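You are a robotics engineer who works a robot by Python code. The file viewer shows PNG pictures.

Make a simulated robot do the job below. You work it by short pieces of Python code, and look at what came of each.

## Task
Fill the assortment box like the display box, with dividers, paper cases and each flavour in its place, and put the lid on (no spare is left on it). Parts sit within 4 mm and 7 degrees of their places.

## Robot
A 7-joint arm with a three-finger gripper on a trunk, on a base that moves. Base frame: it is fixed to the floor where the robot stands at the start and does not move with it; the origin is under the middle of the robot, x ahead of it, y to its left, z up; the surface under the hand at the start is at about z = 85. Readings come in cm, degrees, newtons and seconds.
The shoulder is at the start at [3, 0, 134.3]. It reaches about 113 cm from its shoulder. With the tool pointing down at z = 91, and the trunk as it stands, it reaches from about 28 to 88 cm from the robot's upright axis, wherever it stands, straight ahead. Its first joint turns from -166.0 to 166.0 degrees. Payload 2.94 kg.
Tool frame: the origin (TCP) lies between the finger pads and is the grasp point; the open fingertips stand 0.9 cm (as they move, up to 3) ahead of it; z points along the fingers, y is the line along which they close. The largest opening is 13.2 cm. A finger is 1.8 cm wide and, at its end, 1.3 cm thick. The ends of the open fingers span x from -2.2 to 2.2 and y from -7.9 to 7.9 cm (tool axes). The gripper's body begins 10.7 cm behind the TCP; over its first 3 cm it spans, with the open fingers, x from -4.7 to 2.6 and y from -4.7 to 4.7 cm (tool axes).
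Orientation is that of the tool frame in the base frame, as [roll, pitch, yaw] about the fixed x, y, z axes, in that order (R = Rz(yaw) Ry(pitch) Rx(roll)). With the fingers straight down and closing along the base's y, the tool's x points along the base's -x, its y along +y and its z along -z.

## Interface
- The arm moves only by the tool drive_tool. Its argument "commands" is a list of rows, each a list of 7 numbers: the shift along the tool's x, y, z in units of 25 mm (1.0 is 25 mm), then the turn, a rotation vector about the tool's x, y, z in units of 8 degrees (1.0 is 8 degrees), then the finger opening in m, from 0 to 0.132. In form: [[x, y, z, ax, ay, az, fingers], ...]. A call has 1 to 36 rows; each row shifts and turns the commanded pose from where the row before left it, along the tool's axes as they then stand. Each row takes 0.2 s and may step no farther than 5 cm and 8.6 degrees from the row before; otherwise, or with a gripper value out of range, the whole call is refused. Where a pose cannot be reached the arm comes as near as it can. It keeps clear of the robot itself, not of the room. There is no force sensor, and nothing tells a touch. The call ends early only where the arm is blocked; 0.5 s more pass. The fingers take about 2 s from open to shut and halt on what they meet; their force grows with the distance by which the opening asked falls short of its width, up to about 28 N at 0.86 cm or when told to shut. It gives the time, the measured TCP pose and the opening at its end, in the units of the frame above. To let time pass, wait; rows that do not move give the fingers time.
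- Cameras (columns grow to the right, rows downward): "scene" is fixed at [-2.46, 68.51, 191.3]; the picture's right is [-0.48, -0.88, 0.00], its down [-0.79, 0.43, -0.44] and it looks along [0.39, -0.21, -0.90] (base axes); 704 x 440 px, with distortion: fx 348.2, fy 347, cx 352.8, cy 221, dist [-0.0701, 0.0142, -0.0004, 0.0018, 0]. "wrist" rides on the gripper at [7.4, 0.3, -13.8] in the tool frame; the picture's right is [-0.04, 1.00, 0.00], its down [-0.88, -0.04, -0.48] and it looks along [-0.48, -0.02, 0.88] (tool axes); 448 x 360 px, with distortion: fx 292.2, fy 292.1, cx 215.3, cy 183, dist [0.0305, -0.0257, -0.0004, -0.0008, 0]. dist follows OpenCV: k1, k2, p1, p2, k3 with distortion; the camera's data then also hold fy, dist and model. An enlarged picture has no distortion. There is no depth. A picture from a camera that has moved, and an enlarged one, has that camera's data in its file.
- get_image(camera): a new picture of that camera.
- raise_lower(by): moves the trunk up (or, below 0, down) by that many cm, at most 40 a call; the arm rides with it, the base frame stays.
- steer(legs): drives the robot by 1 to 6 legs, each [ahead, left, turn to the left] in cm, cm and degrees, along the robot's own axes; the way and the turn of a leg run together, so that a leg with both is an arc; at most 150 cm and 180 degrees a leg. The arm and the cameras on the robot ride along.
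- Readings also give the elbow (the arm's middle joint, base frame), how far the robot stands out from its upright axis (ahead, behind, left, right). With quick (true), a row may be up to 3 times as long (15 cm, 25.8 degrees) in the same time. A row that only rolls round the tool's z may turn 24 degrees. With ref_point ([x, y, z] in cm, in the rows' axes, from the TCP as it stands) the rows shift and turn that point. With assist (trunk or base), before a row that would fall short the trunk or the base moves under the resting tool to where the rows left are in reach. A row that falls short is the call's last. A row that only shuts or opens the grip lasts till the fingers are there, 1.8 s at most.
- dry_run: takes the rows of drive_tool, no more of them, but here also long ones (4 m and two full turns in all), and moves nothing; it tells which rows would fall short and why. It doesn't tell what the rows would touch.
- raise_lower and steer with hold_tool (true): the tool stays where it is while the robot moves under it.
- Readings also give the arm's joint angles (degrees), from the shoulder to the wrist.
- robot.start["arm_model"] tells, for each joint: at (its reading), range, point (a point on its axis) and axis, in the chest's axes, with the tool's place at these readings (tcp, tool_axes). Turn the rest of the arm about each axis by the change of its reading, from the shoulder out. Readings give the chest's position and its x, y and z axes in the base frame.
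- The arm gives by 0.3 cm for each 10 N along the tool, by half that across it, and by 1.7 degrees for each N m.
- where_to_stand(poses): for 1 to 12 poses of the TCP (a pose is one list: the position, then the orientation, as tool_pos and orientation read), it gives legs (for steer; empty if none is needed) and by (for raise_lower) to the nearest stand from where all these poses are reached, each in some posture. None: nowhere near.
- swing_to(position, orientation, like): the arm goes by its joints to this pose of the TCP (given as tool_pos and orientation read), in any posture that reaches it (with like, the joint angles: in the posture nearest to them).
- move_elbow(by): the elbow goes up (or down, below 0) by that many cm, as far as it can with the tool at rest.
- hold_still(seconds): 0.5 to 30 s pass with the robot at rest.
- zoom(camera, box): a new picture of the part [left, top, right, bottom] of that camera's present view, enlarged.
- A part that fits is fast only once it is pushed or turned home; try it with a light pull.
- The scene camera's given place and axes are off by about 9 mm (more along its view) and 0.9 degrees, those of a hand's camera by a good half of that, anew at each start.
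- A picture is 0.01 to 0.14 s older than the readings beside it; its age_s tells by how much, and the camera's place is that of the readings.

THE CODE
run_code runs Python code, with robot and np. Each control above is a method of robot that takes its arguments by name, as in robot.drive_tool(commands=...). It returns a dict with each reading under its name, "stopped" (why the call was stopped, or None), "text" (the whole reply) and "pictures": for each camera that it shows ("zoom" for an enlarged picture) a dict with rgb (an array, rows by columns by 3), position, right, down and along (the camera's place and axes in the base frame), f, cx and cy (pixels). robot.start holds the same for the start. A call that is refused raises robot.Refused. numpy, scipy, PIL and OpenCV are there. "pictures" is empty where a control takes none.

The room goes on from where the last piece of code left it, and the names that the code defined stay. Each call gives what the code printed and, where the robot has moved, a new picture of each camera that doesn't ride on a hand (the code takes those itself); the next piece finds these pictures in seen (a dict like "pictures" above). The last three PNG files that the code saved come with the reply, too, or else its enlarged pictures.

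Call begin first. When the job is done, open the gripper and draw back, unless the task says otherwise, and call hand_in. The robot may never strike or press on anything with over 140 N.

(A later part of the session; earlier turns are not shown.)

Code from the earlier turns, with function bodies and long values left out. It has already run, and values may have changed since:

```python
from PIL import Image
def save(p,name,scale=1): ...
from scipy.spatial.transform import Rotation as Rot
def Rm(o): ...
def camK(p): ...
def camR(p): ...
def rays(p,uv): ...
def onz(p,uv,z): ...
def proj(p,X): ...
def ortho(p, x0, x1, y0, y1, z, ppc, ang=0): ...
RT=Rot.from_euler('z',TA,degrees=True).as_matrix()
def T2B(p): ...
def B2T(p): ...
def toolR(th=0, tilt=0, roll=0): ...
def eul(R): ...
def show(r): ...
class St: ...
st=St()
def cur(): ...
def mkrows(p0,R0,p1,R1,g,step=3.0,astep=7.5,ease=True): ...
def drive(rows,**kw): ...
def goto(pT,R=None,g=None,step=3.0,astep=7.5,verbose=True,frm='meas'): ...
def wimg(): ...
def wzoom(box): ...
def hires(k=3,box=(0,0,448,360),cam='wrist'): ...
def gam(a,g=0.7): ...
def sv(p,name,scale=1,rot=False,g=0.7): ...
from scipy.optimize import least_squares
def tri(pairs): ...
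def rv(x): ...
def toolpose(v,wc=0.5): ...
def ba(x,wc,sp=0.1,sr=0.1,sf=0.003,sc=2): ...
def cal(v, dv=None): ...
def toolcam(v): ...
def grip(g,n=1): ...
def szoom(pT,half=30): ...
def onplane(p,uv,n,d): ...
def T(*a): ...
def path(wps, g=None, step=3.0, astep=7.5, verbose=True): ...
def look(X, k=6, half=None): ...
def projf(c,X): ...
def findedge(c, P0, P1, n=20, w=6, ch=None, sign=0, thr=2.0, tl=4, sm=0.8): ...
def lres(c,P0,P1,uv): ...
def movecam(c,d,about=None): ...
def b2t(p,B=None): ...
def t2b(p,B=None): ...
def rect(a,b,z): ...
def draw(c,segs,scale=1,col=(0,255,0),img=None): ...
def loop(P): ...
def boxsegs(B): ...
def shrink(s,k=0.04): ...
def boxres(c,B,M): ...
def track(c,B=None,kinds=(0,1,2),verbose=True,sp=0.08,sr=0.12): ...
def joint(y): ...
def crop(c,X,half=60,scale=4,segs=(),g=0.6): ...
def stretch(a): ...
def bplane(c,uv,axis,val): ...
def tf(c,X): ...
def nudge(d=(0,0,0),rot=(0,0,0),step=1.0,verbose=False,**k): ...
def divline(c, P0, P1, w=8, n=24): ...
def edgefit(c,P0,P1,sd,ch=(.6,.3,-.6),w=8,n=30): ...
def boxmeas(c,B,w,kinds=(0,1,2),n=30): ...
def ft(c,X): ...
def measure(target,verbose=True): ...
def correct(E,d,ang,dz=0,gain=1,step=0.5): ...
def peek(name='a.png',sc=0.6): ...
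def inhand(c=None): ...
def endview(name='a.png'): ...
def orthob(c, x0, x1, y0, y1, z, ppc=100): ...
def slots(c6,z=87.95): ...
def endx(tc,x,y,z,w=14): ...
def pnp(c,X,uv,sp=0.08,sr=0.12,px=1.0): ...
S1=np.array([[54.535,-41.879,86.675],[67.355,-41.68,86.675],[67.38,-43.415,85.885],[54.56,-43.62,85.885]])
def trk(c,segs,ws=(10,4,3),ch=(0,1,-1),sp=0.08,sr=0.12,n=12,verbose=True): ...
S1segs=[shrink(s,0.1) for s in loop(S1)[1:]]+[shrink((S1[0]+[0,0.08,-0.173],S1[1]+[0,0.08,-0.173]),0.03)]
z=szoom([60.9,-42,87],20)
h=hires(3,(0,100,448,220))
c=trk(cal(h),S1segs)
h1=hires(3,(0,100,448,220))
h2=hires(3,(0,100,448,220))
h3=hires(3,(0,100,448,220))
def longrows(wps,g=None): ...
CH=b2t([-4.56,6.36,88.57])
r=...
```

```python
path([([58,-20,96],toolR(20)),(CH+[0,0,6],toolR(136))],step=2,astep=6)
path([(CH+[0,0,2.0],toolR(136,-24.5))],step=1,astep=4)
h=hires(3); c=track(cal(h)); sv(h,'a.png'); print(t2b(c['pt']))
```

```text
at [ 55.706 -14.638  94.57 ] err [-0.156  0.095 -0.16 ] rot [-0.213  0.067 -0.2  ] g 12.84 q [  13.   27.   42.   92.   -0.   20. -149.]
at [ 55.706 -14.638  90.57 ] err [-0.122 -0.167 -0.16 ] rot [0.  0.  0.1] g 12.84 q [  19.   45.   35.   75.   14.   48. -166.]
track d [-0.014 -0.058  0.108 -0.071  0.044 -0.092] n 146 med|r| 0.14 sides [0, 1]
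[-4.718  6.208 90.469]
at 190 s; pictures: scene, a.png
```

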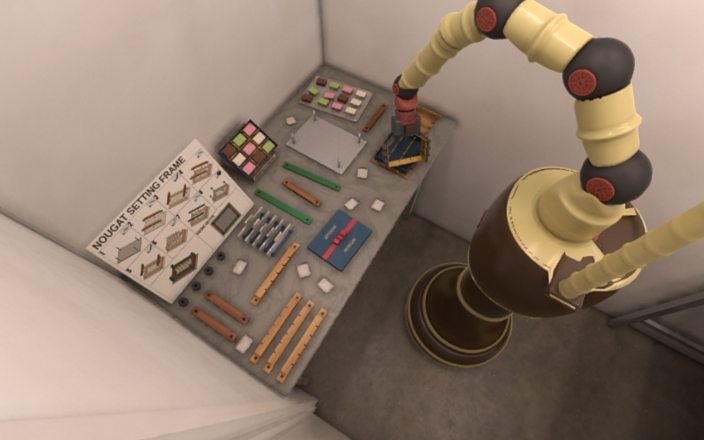

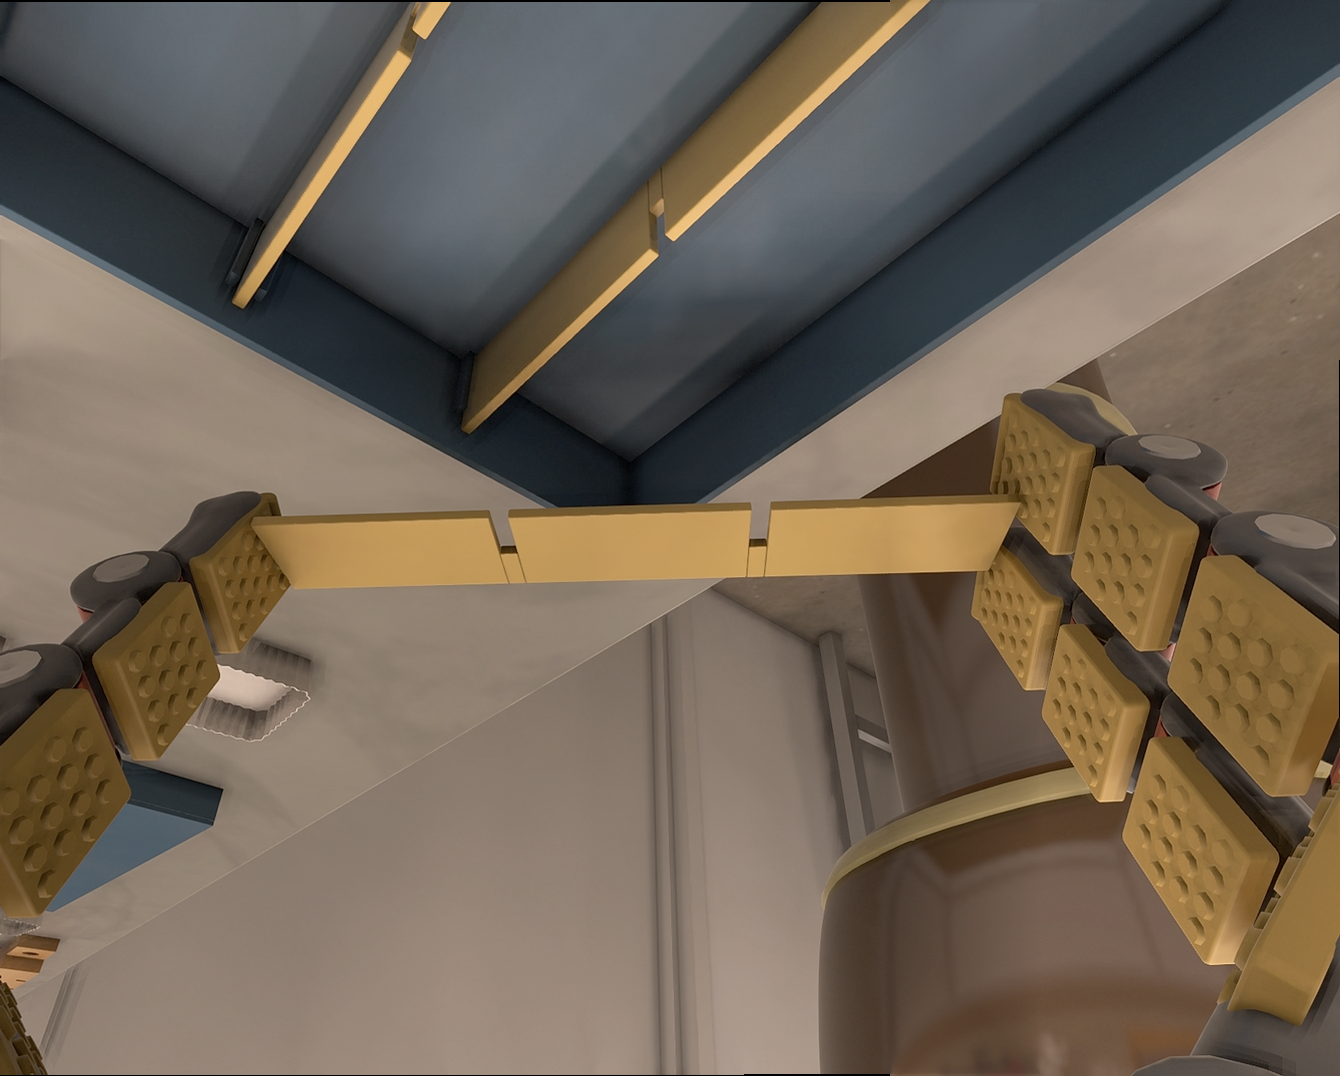

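```python
PL,PH,PT=12.82,1.97,0.19
# plate frame: x along length, y toward slotted edge, z face normal
def pc(sx,sy,sz): return np.array([sx*PL/2,sy*PH/2,sz*PT/2])
def fitplate(c,picks,R0,t0):
    X=np.array([p for p,_ in picks]); uv=np.array([u for _,u in picks],float)
    s=least_squares(lambda d:(projf(c,X@(rv(d[3:])@R0).T+t0+d[:3])-uv).ravel(),np.zeros(6),x_scale=0.05)
    print('plate res',np.abs(s.fun).max().round(2)); return rv(s.x[3:])@R0,t0+s.x[:3]
def refplate(c,R0,t0,segs,w=4,ch=None):
    for ww in (w,2.5):
        M=[(s,findedge(c,*(np.array(s)@R0.T+t0),14,ww*c['f']/880,ch=ch,thr=1.5)[:,1:]) for s in segs]; M=[m for m in M if len(m[1])]
        res=lambda d:np.concatenate([lres(c,*(np.array(s)@(rv(d[3:])@R0).T+t0+d[:3]),uv) for s,uv in M])
        d=least_squares(lambda d:np.r_[res(d)/0.3,d[:3]/0.2,d[3:]/3],np.zeros(6),x_scale=0.05,loss='cauchy').x
        rr=res(d); R0,t0=rv(d[3:])@R0,t0+d[:3]
    print('ref med %.2f'%np.median(np.abs(rr)),[len(m[1]) for m in M]); return R0,t0
tc=toolcam(h)
R0=np.array([[0,1,0],[.91,0,-.415],[-.415,0,-.91]]).T
print(np.linalg.det(R0))
Rp,tp=fitplate(tc,[(pc(-1,1,1),(253,524)),(pc(1,1,1),(1020,502)),(pc(-1,-1,1),(293,588)),(pc(1,-1,1),(990,570)),(pc(-1,1,-1),(252,518)),(pc(1,1,-1),(1020,494))],Rot.from_matrix(R0).as_matrix(),np.array([-0.05,-0.05,-0.03]))
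print(Rp.T,tp)
def platebox(c,Rp,tp):
    X=t2b(ft(c,np.array([pc(-1,1,-1),pc(1,1,-1),pc(1,-1,-1),pc(-1,-1,-1)])@Rp.T+tp)); return X
print(platebox(c,Rp,tp))
```

```text
1.000325
plate res 2.33
[[ 0.002  1.    -0.019]
 [ 0.895 -0.011 -0.445]
 [-0.445 -0.016 -0.895]] [-0.004 -0.048 -0.087]
[[ 0.534 10.098 90.369]
 [-8.449  0.954 90.607]
 [-9.854  2.333 90.541]
 [-0.871 11.477 90.303]]
at 190 s; pictures: none, as the robot has not moved
```

```python
nudge([0.1,0.15,-1.3],step=0.4)
h=hires(3,(0,0,448,240)); c=track(cal(h)); X=platebox(c,Rp,tp); print(X,X.mean(0))
nudge([0,0,-(X[:,2].mean()-88.53)],step=0.2)
h=hires(3,(0,0,448,240)); c=track(cal(h)); X=platebox(c,Rp,tp); print(X,X.mean(0))
sv(h,'a.png'); z=szoom(CH,22); sv(z,'b.png',1.5)
```

```text
track d [-0.068 -0.156  0.085  0.002  0.155 -0.106] n 120 med|r| 0.09 sides [0, 1]
[[ 0.683 10.21  89.153]
 [-8.298  1.065 89.392]
 [-9.704  2.443 89.324]
 [-0.722 11.588 89.084]] [-4.51   6.326 89.238]
track d [-0.077 -0.123  0.135  0.017  0.14  -0.071] n 121 med|r| 0.09 sides [0, 1]
[[ 0.722 10.231 88.599]
 [-8.259  1.085 88.823]
 [-9.664  2.464 88.757]
 [-0.683 11.61  88.533]] [-4.471  6.347 88.678]
at 193 s; pictures: scene, a.png, b.png
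```

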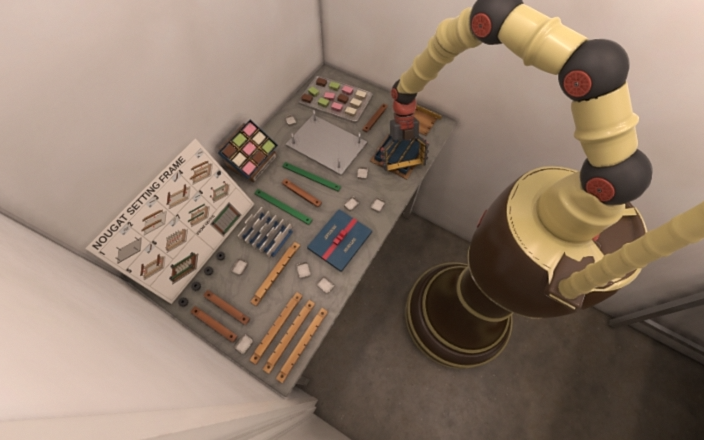

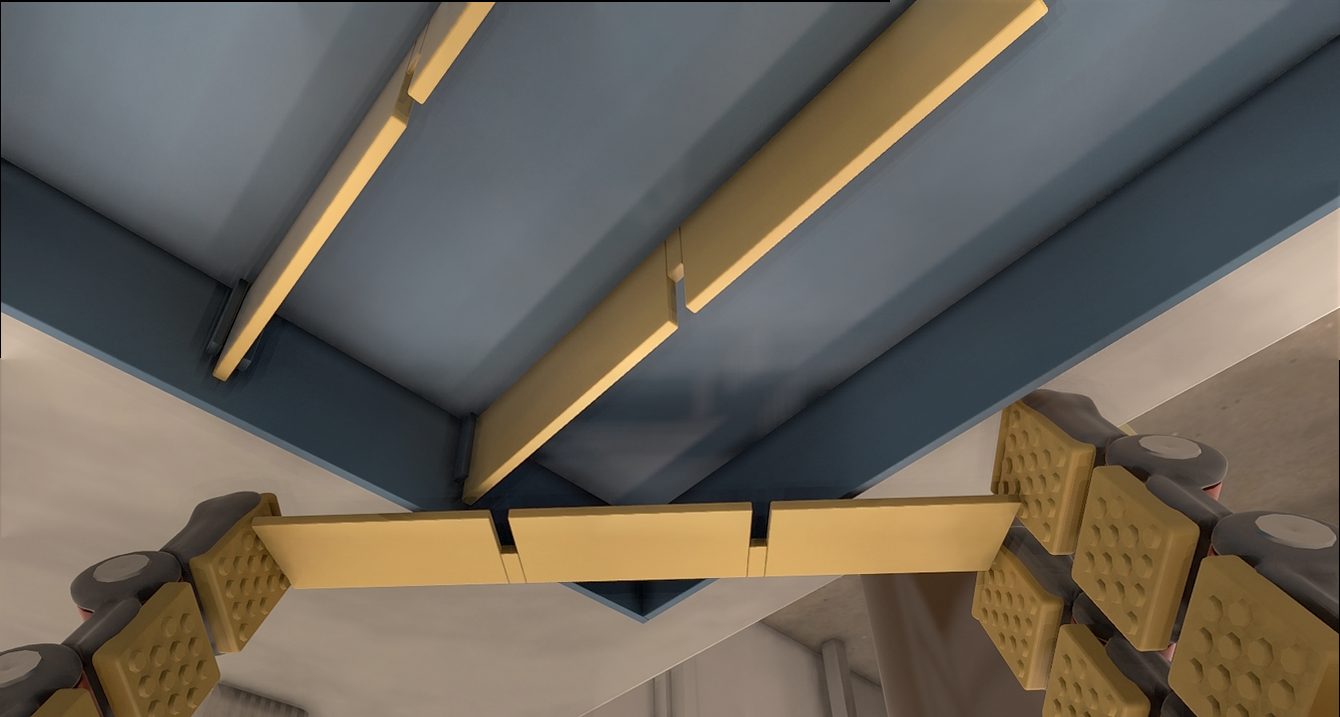

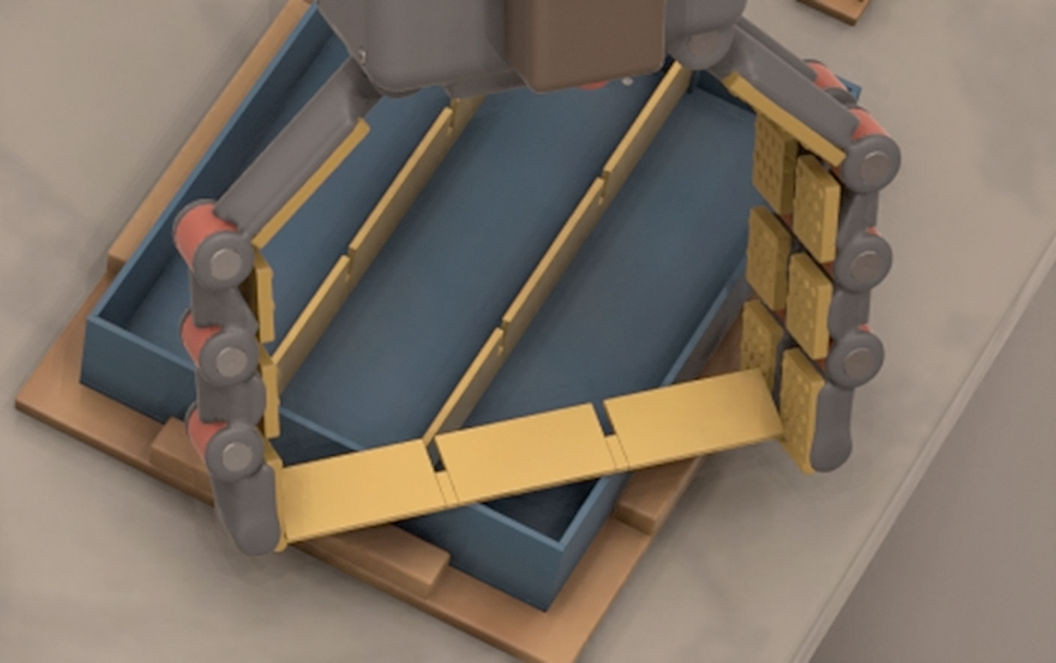

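```python
nudge([0,0,-0.1],step=0.2)
h=hires(3,(0,0,448,240)); c=track(cal(h)); X=platebox(c,Rp,tp); print(X.mean(0))
print(grip(13.2,3))
h1=hires(3,(0,0,448,240)); sv(np.vstack([h['rgb'],h1['rgb']]),'a.png',0.9); z=szoom(CH,22); sv(z,'b.png',1.5)
```

```text
track d [-0.059 -0.135  0.156  0.004  0.152 -0.102] n 119 med|r| 0.11 sides [0, 1]
[-4.455  6.333 88.686]
13.22
at 195 s; pictures: scene, a.png, b.png
```

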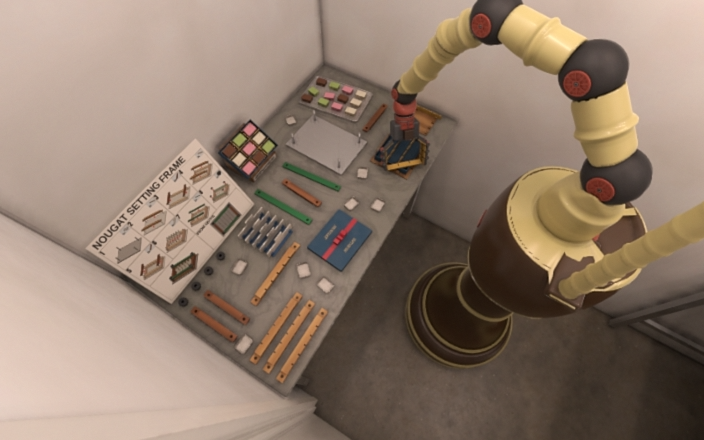

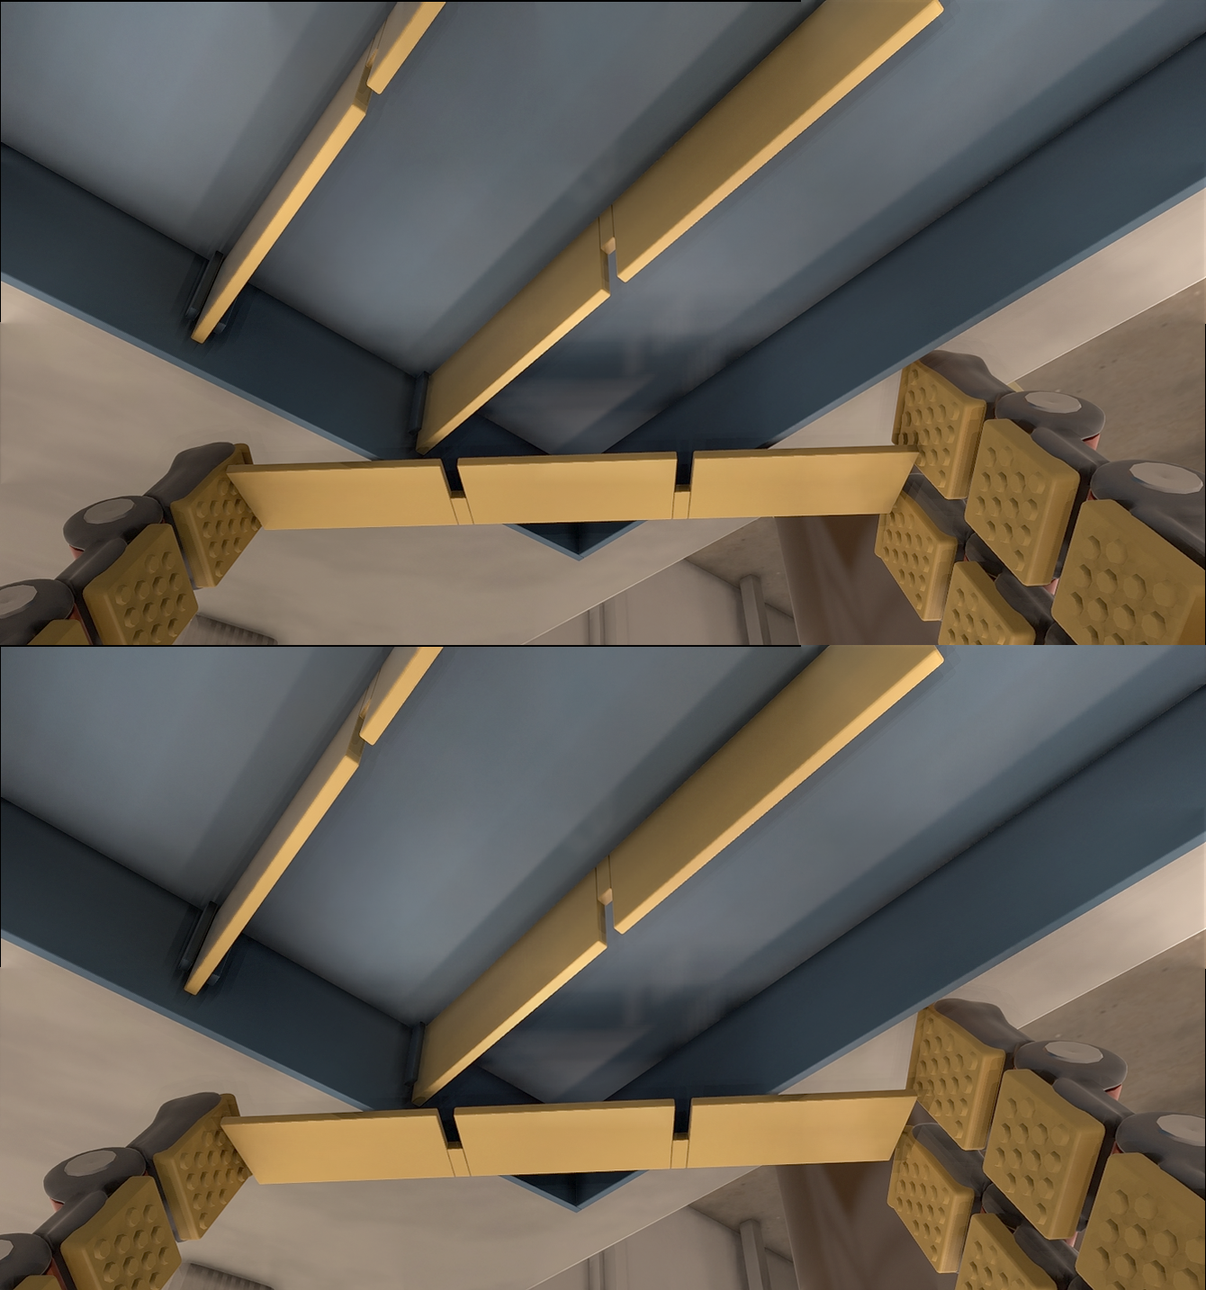

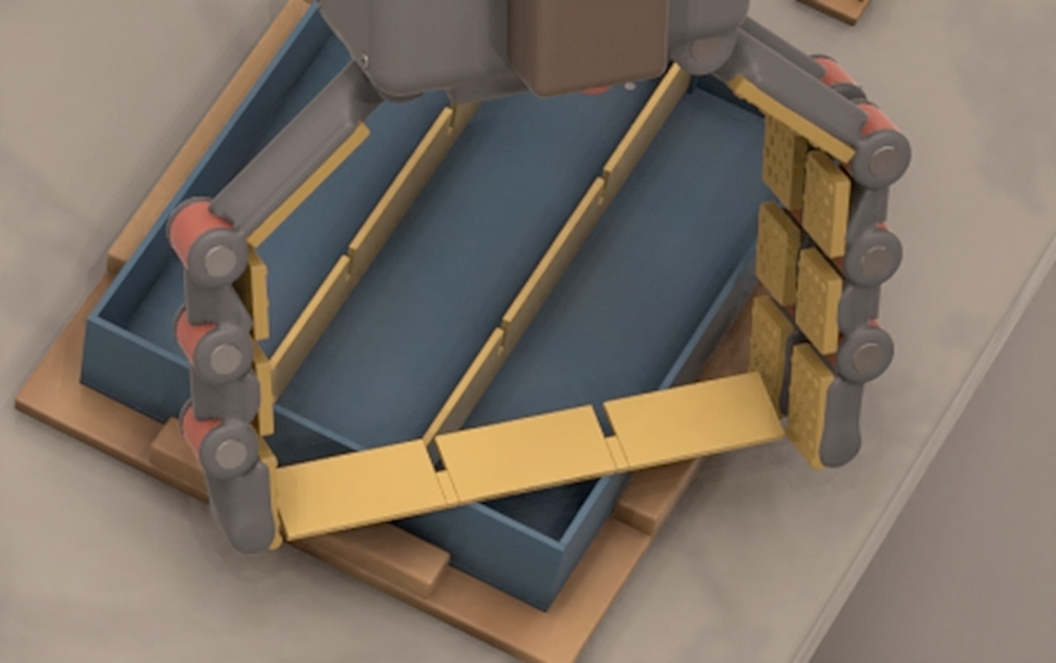

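```python
nudge([0,0,2.0],step=0.25); 
path([(CH+[0,0,4],toolR(136,-24.5)),(CH+[-0.5,0.5,4],toolR(136,22))],step=1,astep=5)
h=hires(3); c=track(cal(h)); sv(h,'a.png'); cM=c
```

```text
at [ 55.206 -14.138  92.57 ] err [ 0.058  0.118 -0.16 ] rot [-0.272 -0.015  0.025] g 13.22 q [  5.  -4.  93.  67. -65.  15. -80.]
track d [-0.063 -0.183 -0.014  0.12  -0.016 -0.049] n 153 med|r| 0.08 sides [0, 1, 2, 3]
at 201 s; pictures: scene, a.png
```

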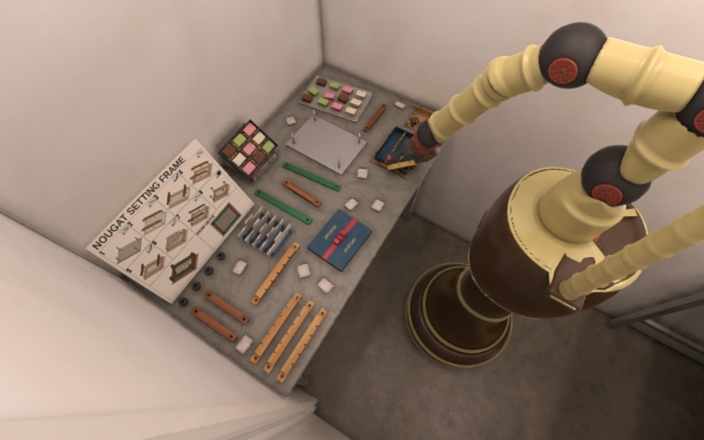

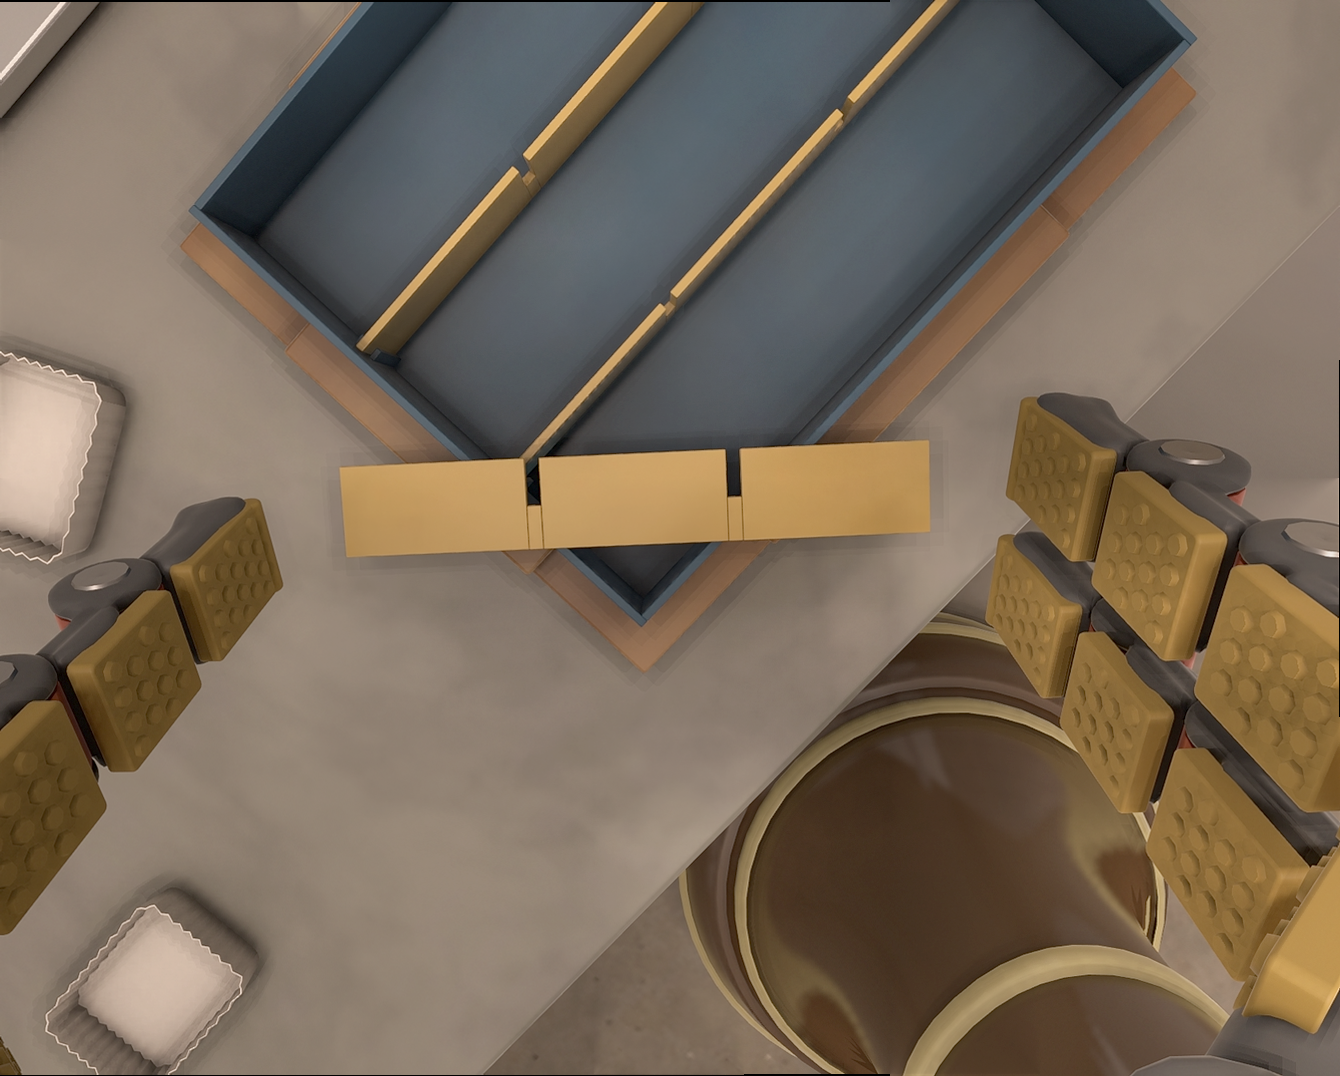

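```python
Q=onz(cM,[(340,467),(929,440),(930,531),(347,557)],88.66); print(Q,np.linalg.norm(Q[1]-Q[0]),np.linalg.norm(Q[2]-Q[3]),np.linalg.norm(Q[1]-Q[2]),np.linalg.norm(Q[0]-Q[3]))
Qc=Q.mean(0)-[0,0,0.095]; Dd=(Q[0]+Q[1]-Q[2]-Q[3]); Ld=(Q[1]+Q[2]-Q[0]-Q[3]); Ld/=np.linalg.norm(Ld)
thq=np.degrees(np.arctan2(Ld[1],Ld[0]))+90+180; print(Qc,thq,np.degrees(np.arctan2(Dd[1],Dd[0])),cM['d'])
Rg=toolR(thq,55); RgT=RT.T@Rg; print(RgT.T)
Pg=Qc-RgT@np.array([0.85,-0.05,0.63-0.7]); print(Pg)
Ppre=Pg-RgT[:,2]*3
r=robot.dry_run(commands=longrows([(Ppre+[0,0,1],Rg),(Ppre,None),(Pg,None),(Pg+[0,0,5],None)])); print(r['text'])
print(st.last['text'])
```

```text
[[ 60.783 -10.557  88.66 ]
 [ 51.951 -19.864  88.66 ]
 [ 50.523 -18.504  88.66 ]
 [ 59.343  -9.185  88.66 ]] 12.831552022641597 12.830843594580575 1.971641902618946 1.9886009214161007
[ 55.65  -14.528  88.565] 136.53773446890875 -43.60091823787088 [-0.063 -0.183 -0.014  0.12  -0.016 -0.049]
[[ 0.416 -0.395  0.819]
 [-0.688 -0.726  0.   ]
 [ 0.595 -0.563 -0.574]]
[ 55.303 -14.268  87.829]
every row is in reach
t: 201.3
tool_pos: [54.87, 15.49, 92.41]
orientation: [179.8, -22.2, -13.9]
grip_width: 13.22
joint angles: [5.4, -4.5, 93.3, 66.8, -64.9, 15.1, -79.7]
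elbow: [26.03, 8.7, 153.2]
joints allow a turn about the tool's z of: [260.0, -170.0]
trunk travel left (down, up): [-41.1, 12.9]
robot x, y, heading: [4.37, -0.82, 29.8]
stands out: [58.3, 29.9, 29.7, 27.0]
chest position: [4.64, -0.81, 134.67]
chest axes: [[0.8667, 0.4988, -0.0037], [-0.4988, 0.8667, -0.0005], [0.003, 0.0023, 1.0]]
at 201 s; pictures: scene
```

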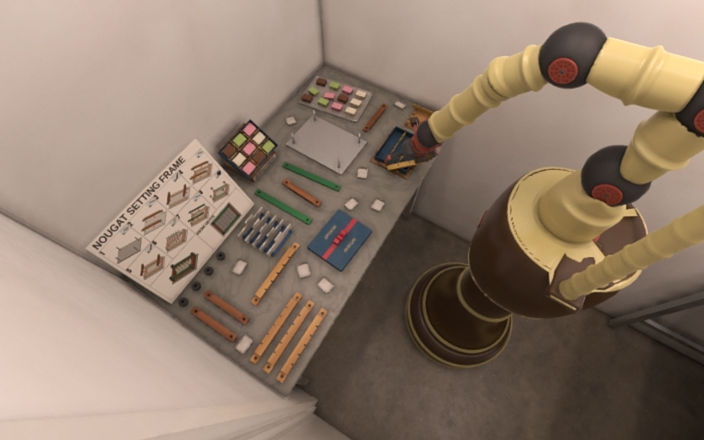

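```python
off=-cM['d'][:3]
path([(Ppre+off+[0,0,1.5],Rg)],step=1,astep=4); path([(Ppre+off,None)],step=0.5)
def meas_plate():
    h=hires(3,(0,0,448,300)); c=trk(cal(h),Qsegs,ws=(16,6,3),sp=0.15,sr=0.15,verbose=False); st.c=c
    X=tf(c,Q-[0,0,0.095]); print('plate in tool: ctr',X.mean(0),'left',(X[0]+X[3])/2,'right',(X[1]+X[2])/2,'d',c['d'])
    return c,X
Qsegs=[shrink(s,0.06) for s in (loop(Q)[0],loop(Q)[1],loop(Q)[3])]+[shrink((Q[2]-[0,0,.19],Q[3]-[0,0,.19]),0.03)]
c,X=meas_plate()
Image.fromarray(draw(c,Qsegs)).save('a.png'); z=szoom(CH+[-3,3,3],30); sv(z,'b.png',1.5)
```

```text
at [ 53.583 -12.394  91.064] err [-0.138  0.163 -0.164] rot [-0.262 -0.028  0.016] g 13.22 q [ -11.   11.   95.   70. -124.   53.   -4.]
at [ 53.583 -12.394  89.564] err [-0.108  0.077 -0.144] rot [-0.331 -0.101  0.016] g 13.22 q [ -11.   18.   92.   69. -125.   55.   -1.]
plate in tool: ctr [0.784 0.032 2.893] left [ 0.786 -6.383  2.882] right [0.782 6.448 2.905] d [ 0.074 -0.226  0.1   -0.005 -0.039 -0.047]
at 205 s; pictures: scene, a.png, b.png
```

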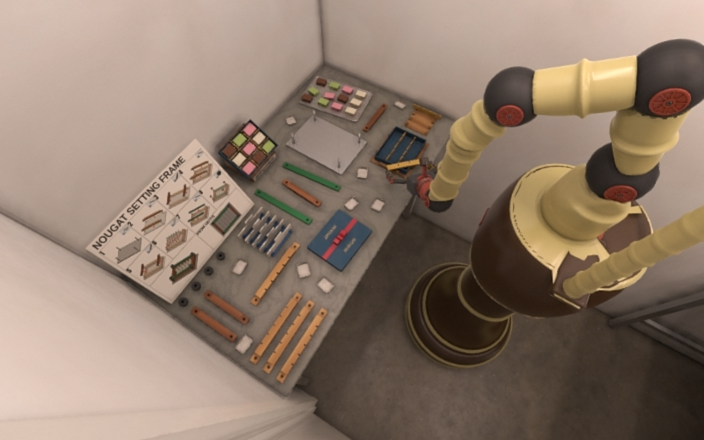

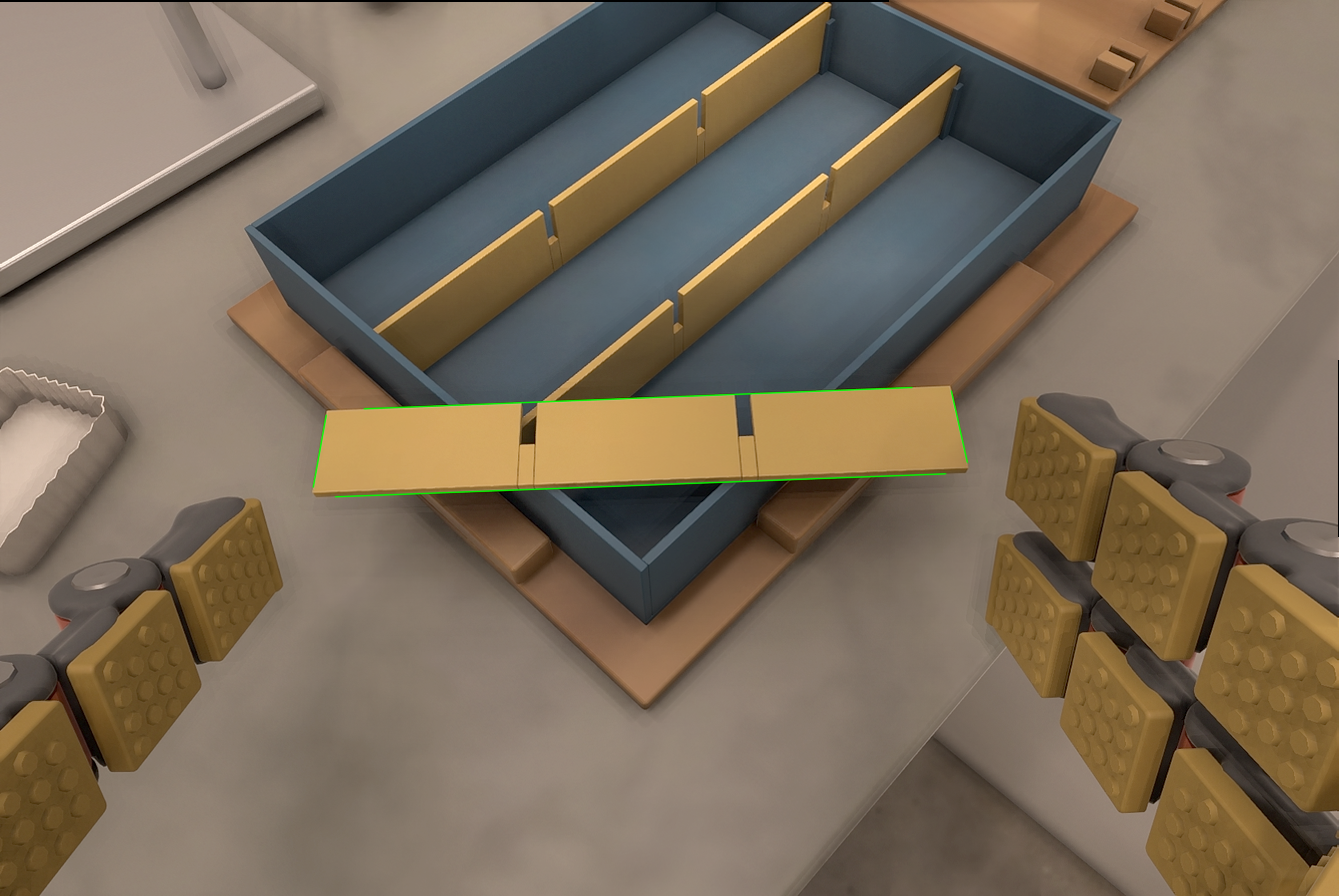

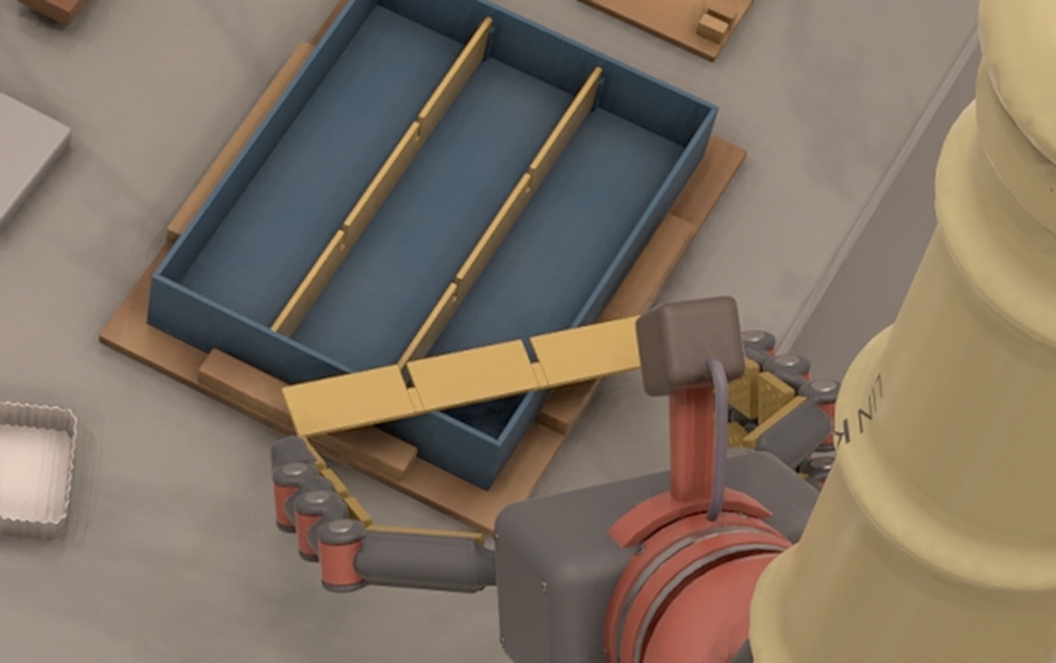

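```python
def toolmove(c,dt,step=0.4):
    nudge(c['Rt']@np.asarray(dt,float),step=step)
for zt_ in (1.6,0.6,-0.1):
    toolmove(c,X.mean(0)-[0.78,-0.05,zt_]); c,X=meas_plate()
Image.fromarray(draw(c,Qsegs)).save('a.png'); z=szoom(CH+[-1,1,1],22); sv(z,'b.png',1.5)
```

```text
plate in tool: ctr [ 0.795 -0.082  1.462] left [ 0.796 -6.497  1.452] right [0.793 6.334 1.471] d [ 0.088 -0.271  0.155 -0.019 -0.022 -0.005]
plate in tool: ctr [ 0.795 -0.126  0.672] left [ 0.803 -6.541  0.659] right [0.787 6.29  0.685] d [ 0.048 -0.202  0.142  0.007 -0.03  -0.038]
plate in tool: ctr [ 0.76  -0.037 -0.196] left [ 0.762 -6.453 -0.212] right [ 0.759  6.378 -0.18 ] d [ 0.111 -0.209  0.049  0.004 -0.028 -0.036]
at 210 s; pictures: scene, a.png, b.png
```

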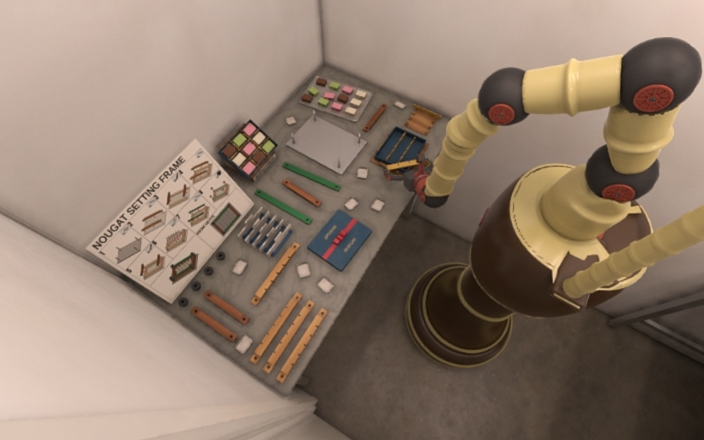

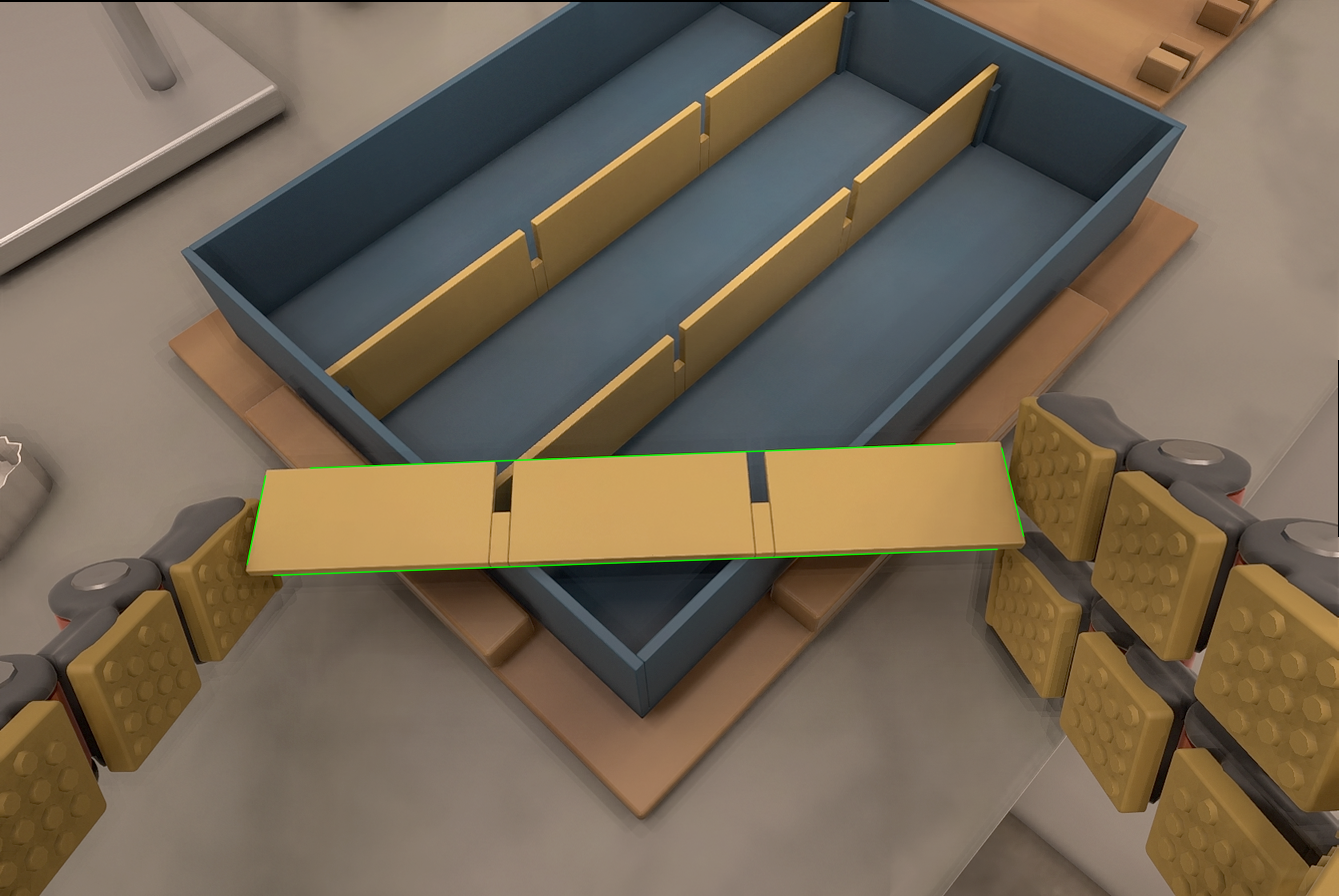

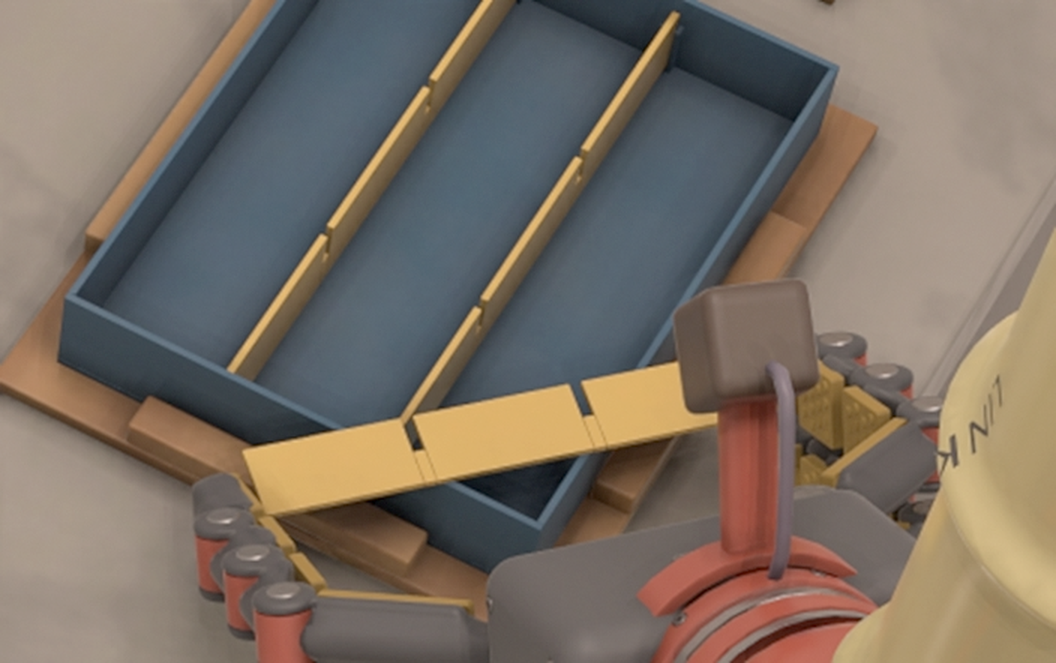

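```python
toolmove(c,[0,0,-0.08]); c,X=meas_plate()
print(grip(12.3,3))
h1=hires(3,(0,100,448,220))
nudge([0,0,0.35],step=0.15); print(st.last['grip_width'])
h2=hires(3,(0,100,448,220))
r=robot.hold_still(seconds=3); print(r['grip_width'])
h3=hires(3,(0,100,448,220))
sv(np.vstack([h1['rgb'],h2['rgb'],h3['rgb']]),'a.png')
```

```text
plate in tool: ctr [ 0.764 -0.039 -0.126] left [ 0.763 -6.455 -0.132] right [ 0.765  6.376 -0.12 ] d [ 0.109 -0.289  0.033  0.001 -0.033 -0.04 ]
12.85
12.85
12.85
at 216 s; pictures: scene, a.png
```

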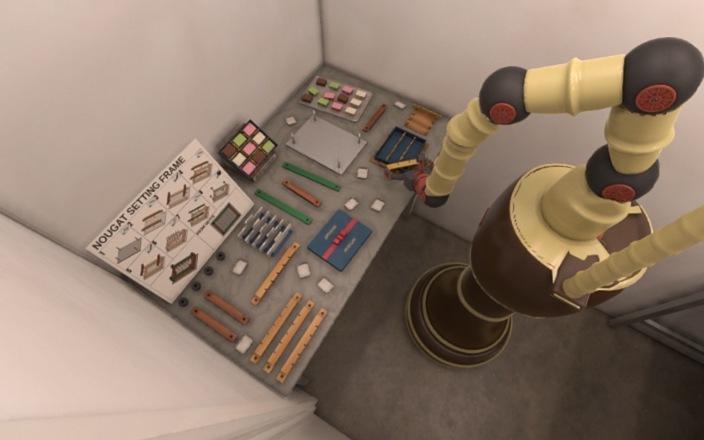

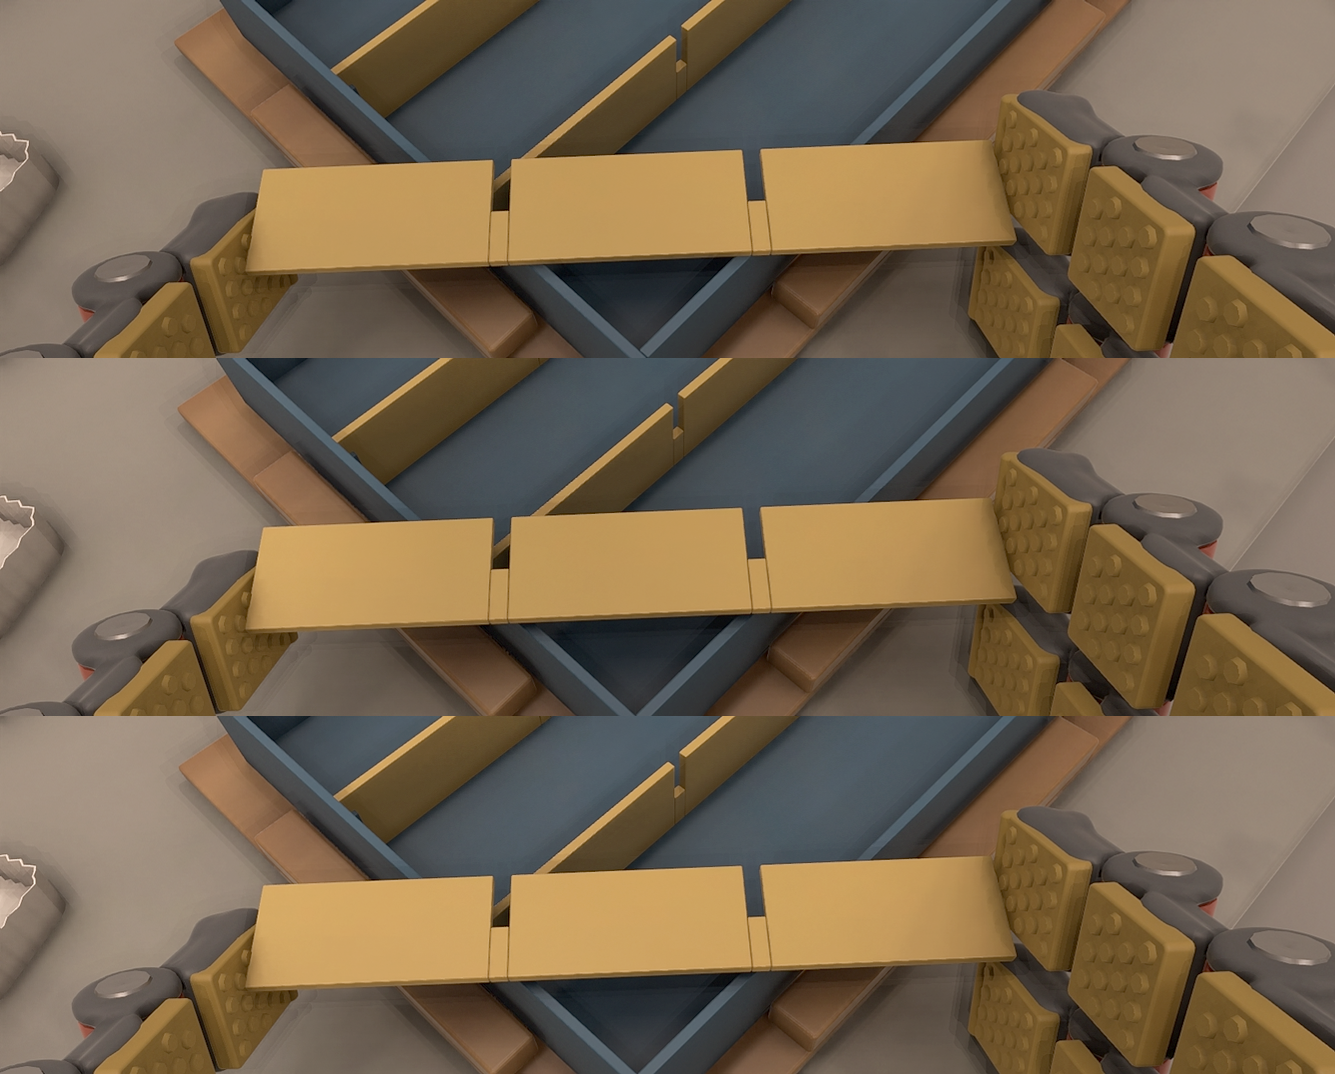

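```python
nudge([0,0,1.5],step=0.4); nudge([0,0,4.5],step=1.5)
wps=[([57,-17,97],toolR(120,0)),([59,-24,97],toolR(10,0)),([60.7,-32,96],toolR(-89,0)),([60.7,-38,92],toolR(-89,-35))]
r=robot.dry_run(commands=longrows(wps)); print(r['text'])
if 'every row' in r['text']:
    for w_ in wps[:3]: path([w_],step=2,astep=5)
h=hires(3); sv(h,'a.png'); hR=h
```

```text
every row is in reach
at [ 57. -17.  97.] err [-0.026 -0.178 -0.35 ] rot [-0.137  0.036  0.2  ] g 12.85 q [  15.   54.  -10.  120.   -0.   16. -136.]
at [ 59. -24.  97.] err [-0.06  -0.053 -0.02 ] rot [-0.179 -0.134  0.3  ] g 12.85 q [ 22.  55.  -7. 112.   0.  20. -32.]
at [ 60.7 -32.   96. ] err [ 0.176 -0.04  -0.17 ] rot [ 0.202 -0.096  0.2  ] g 12.85 q [ 28.  58.  -5. 101.   1.  26.  60.]
at 233 s; pictures: scene, a.png
```

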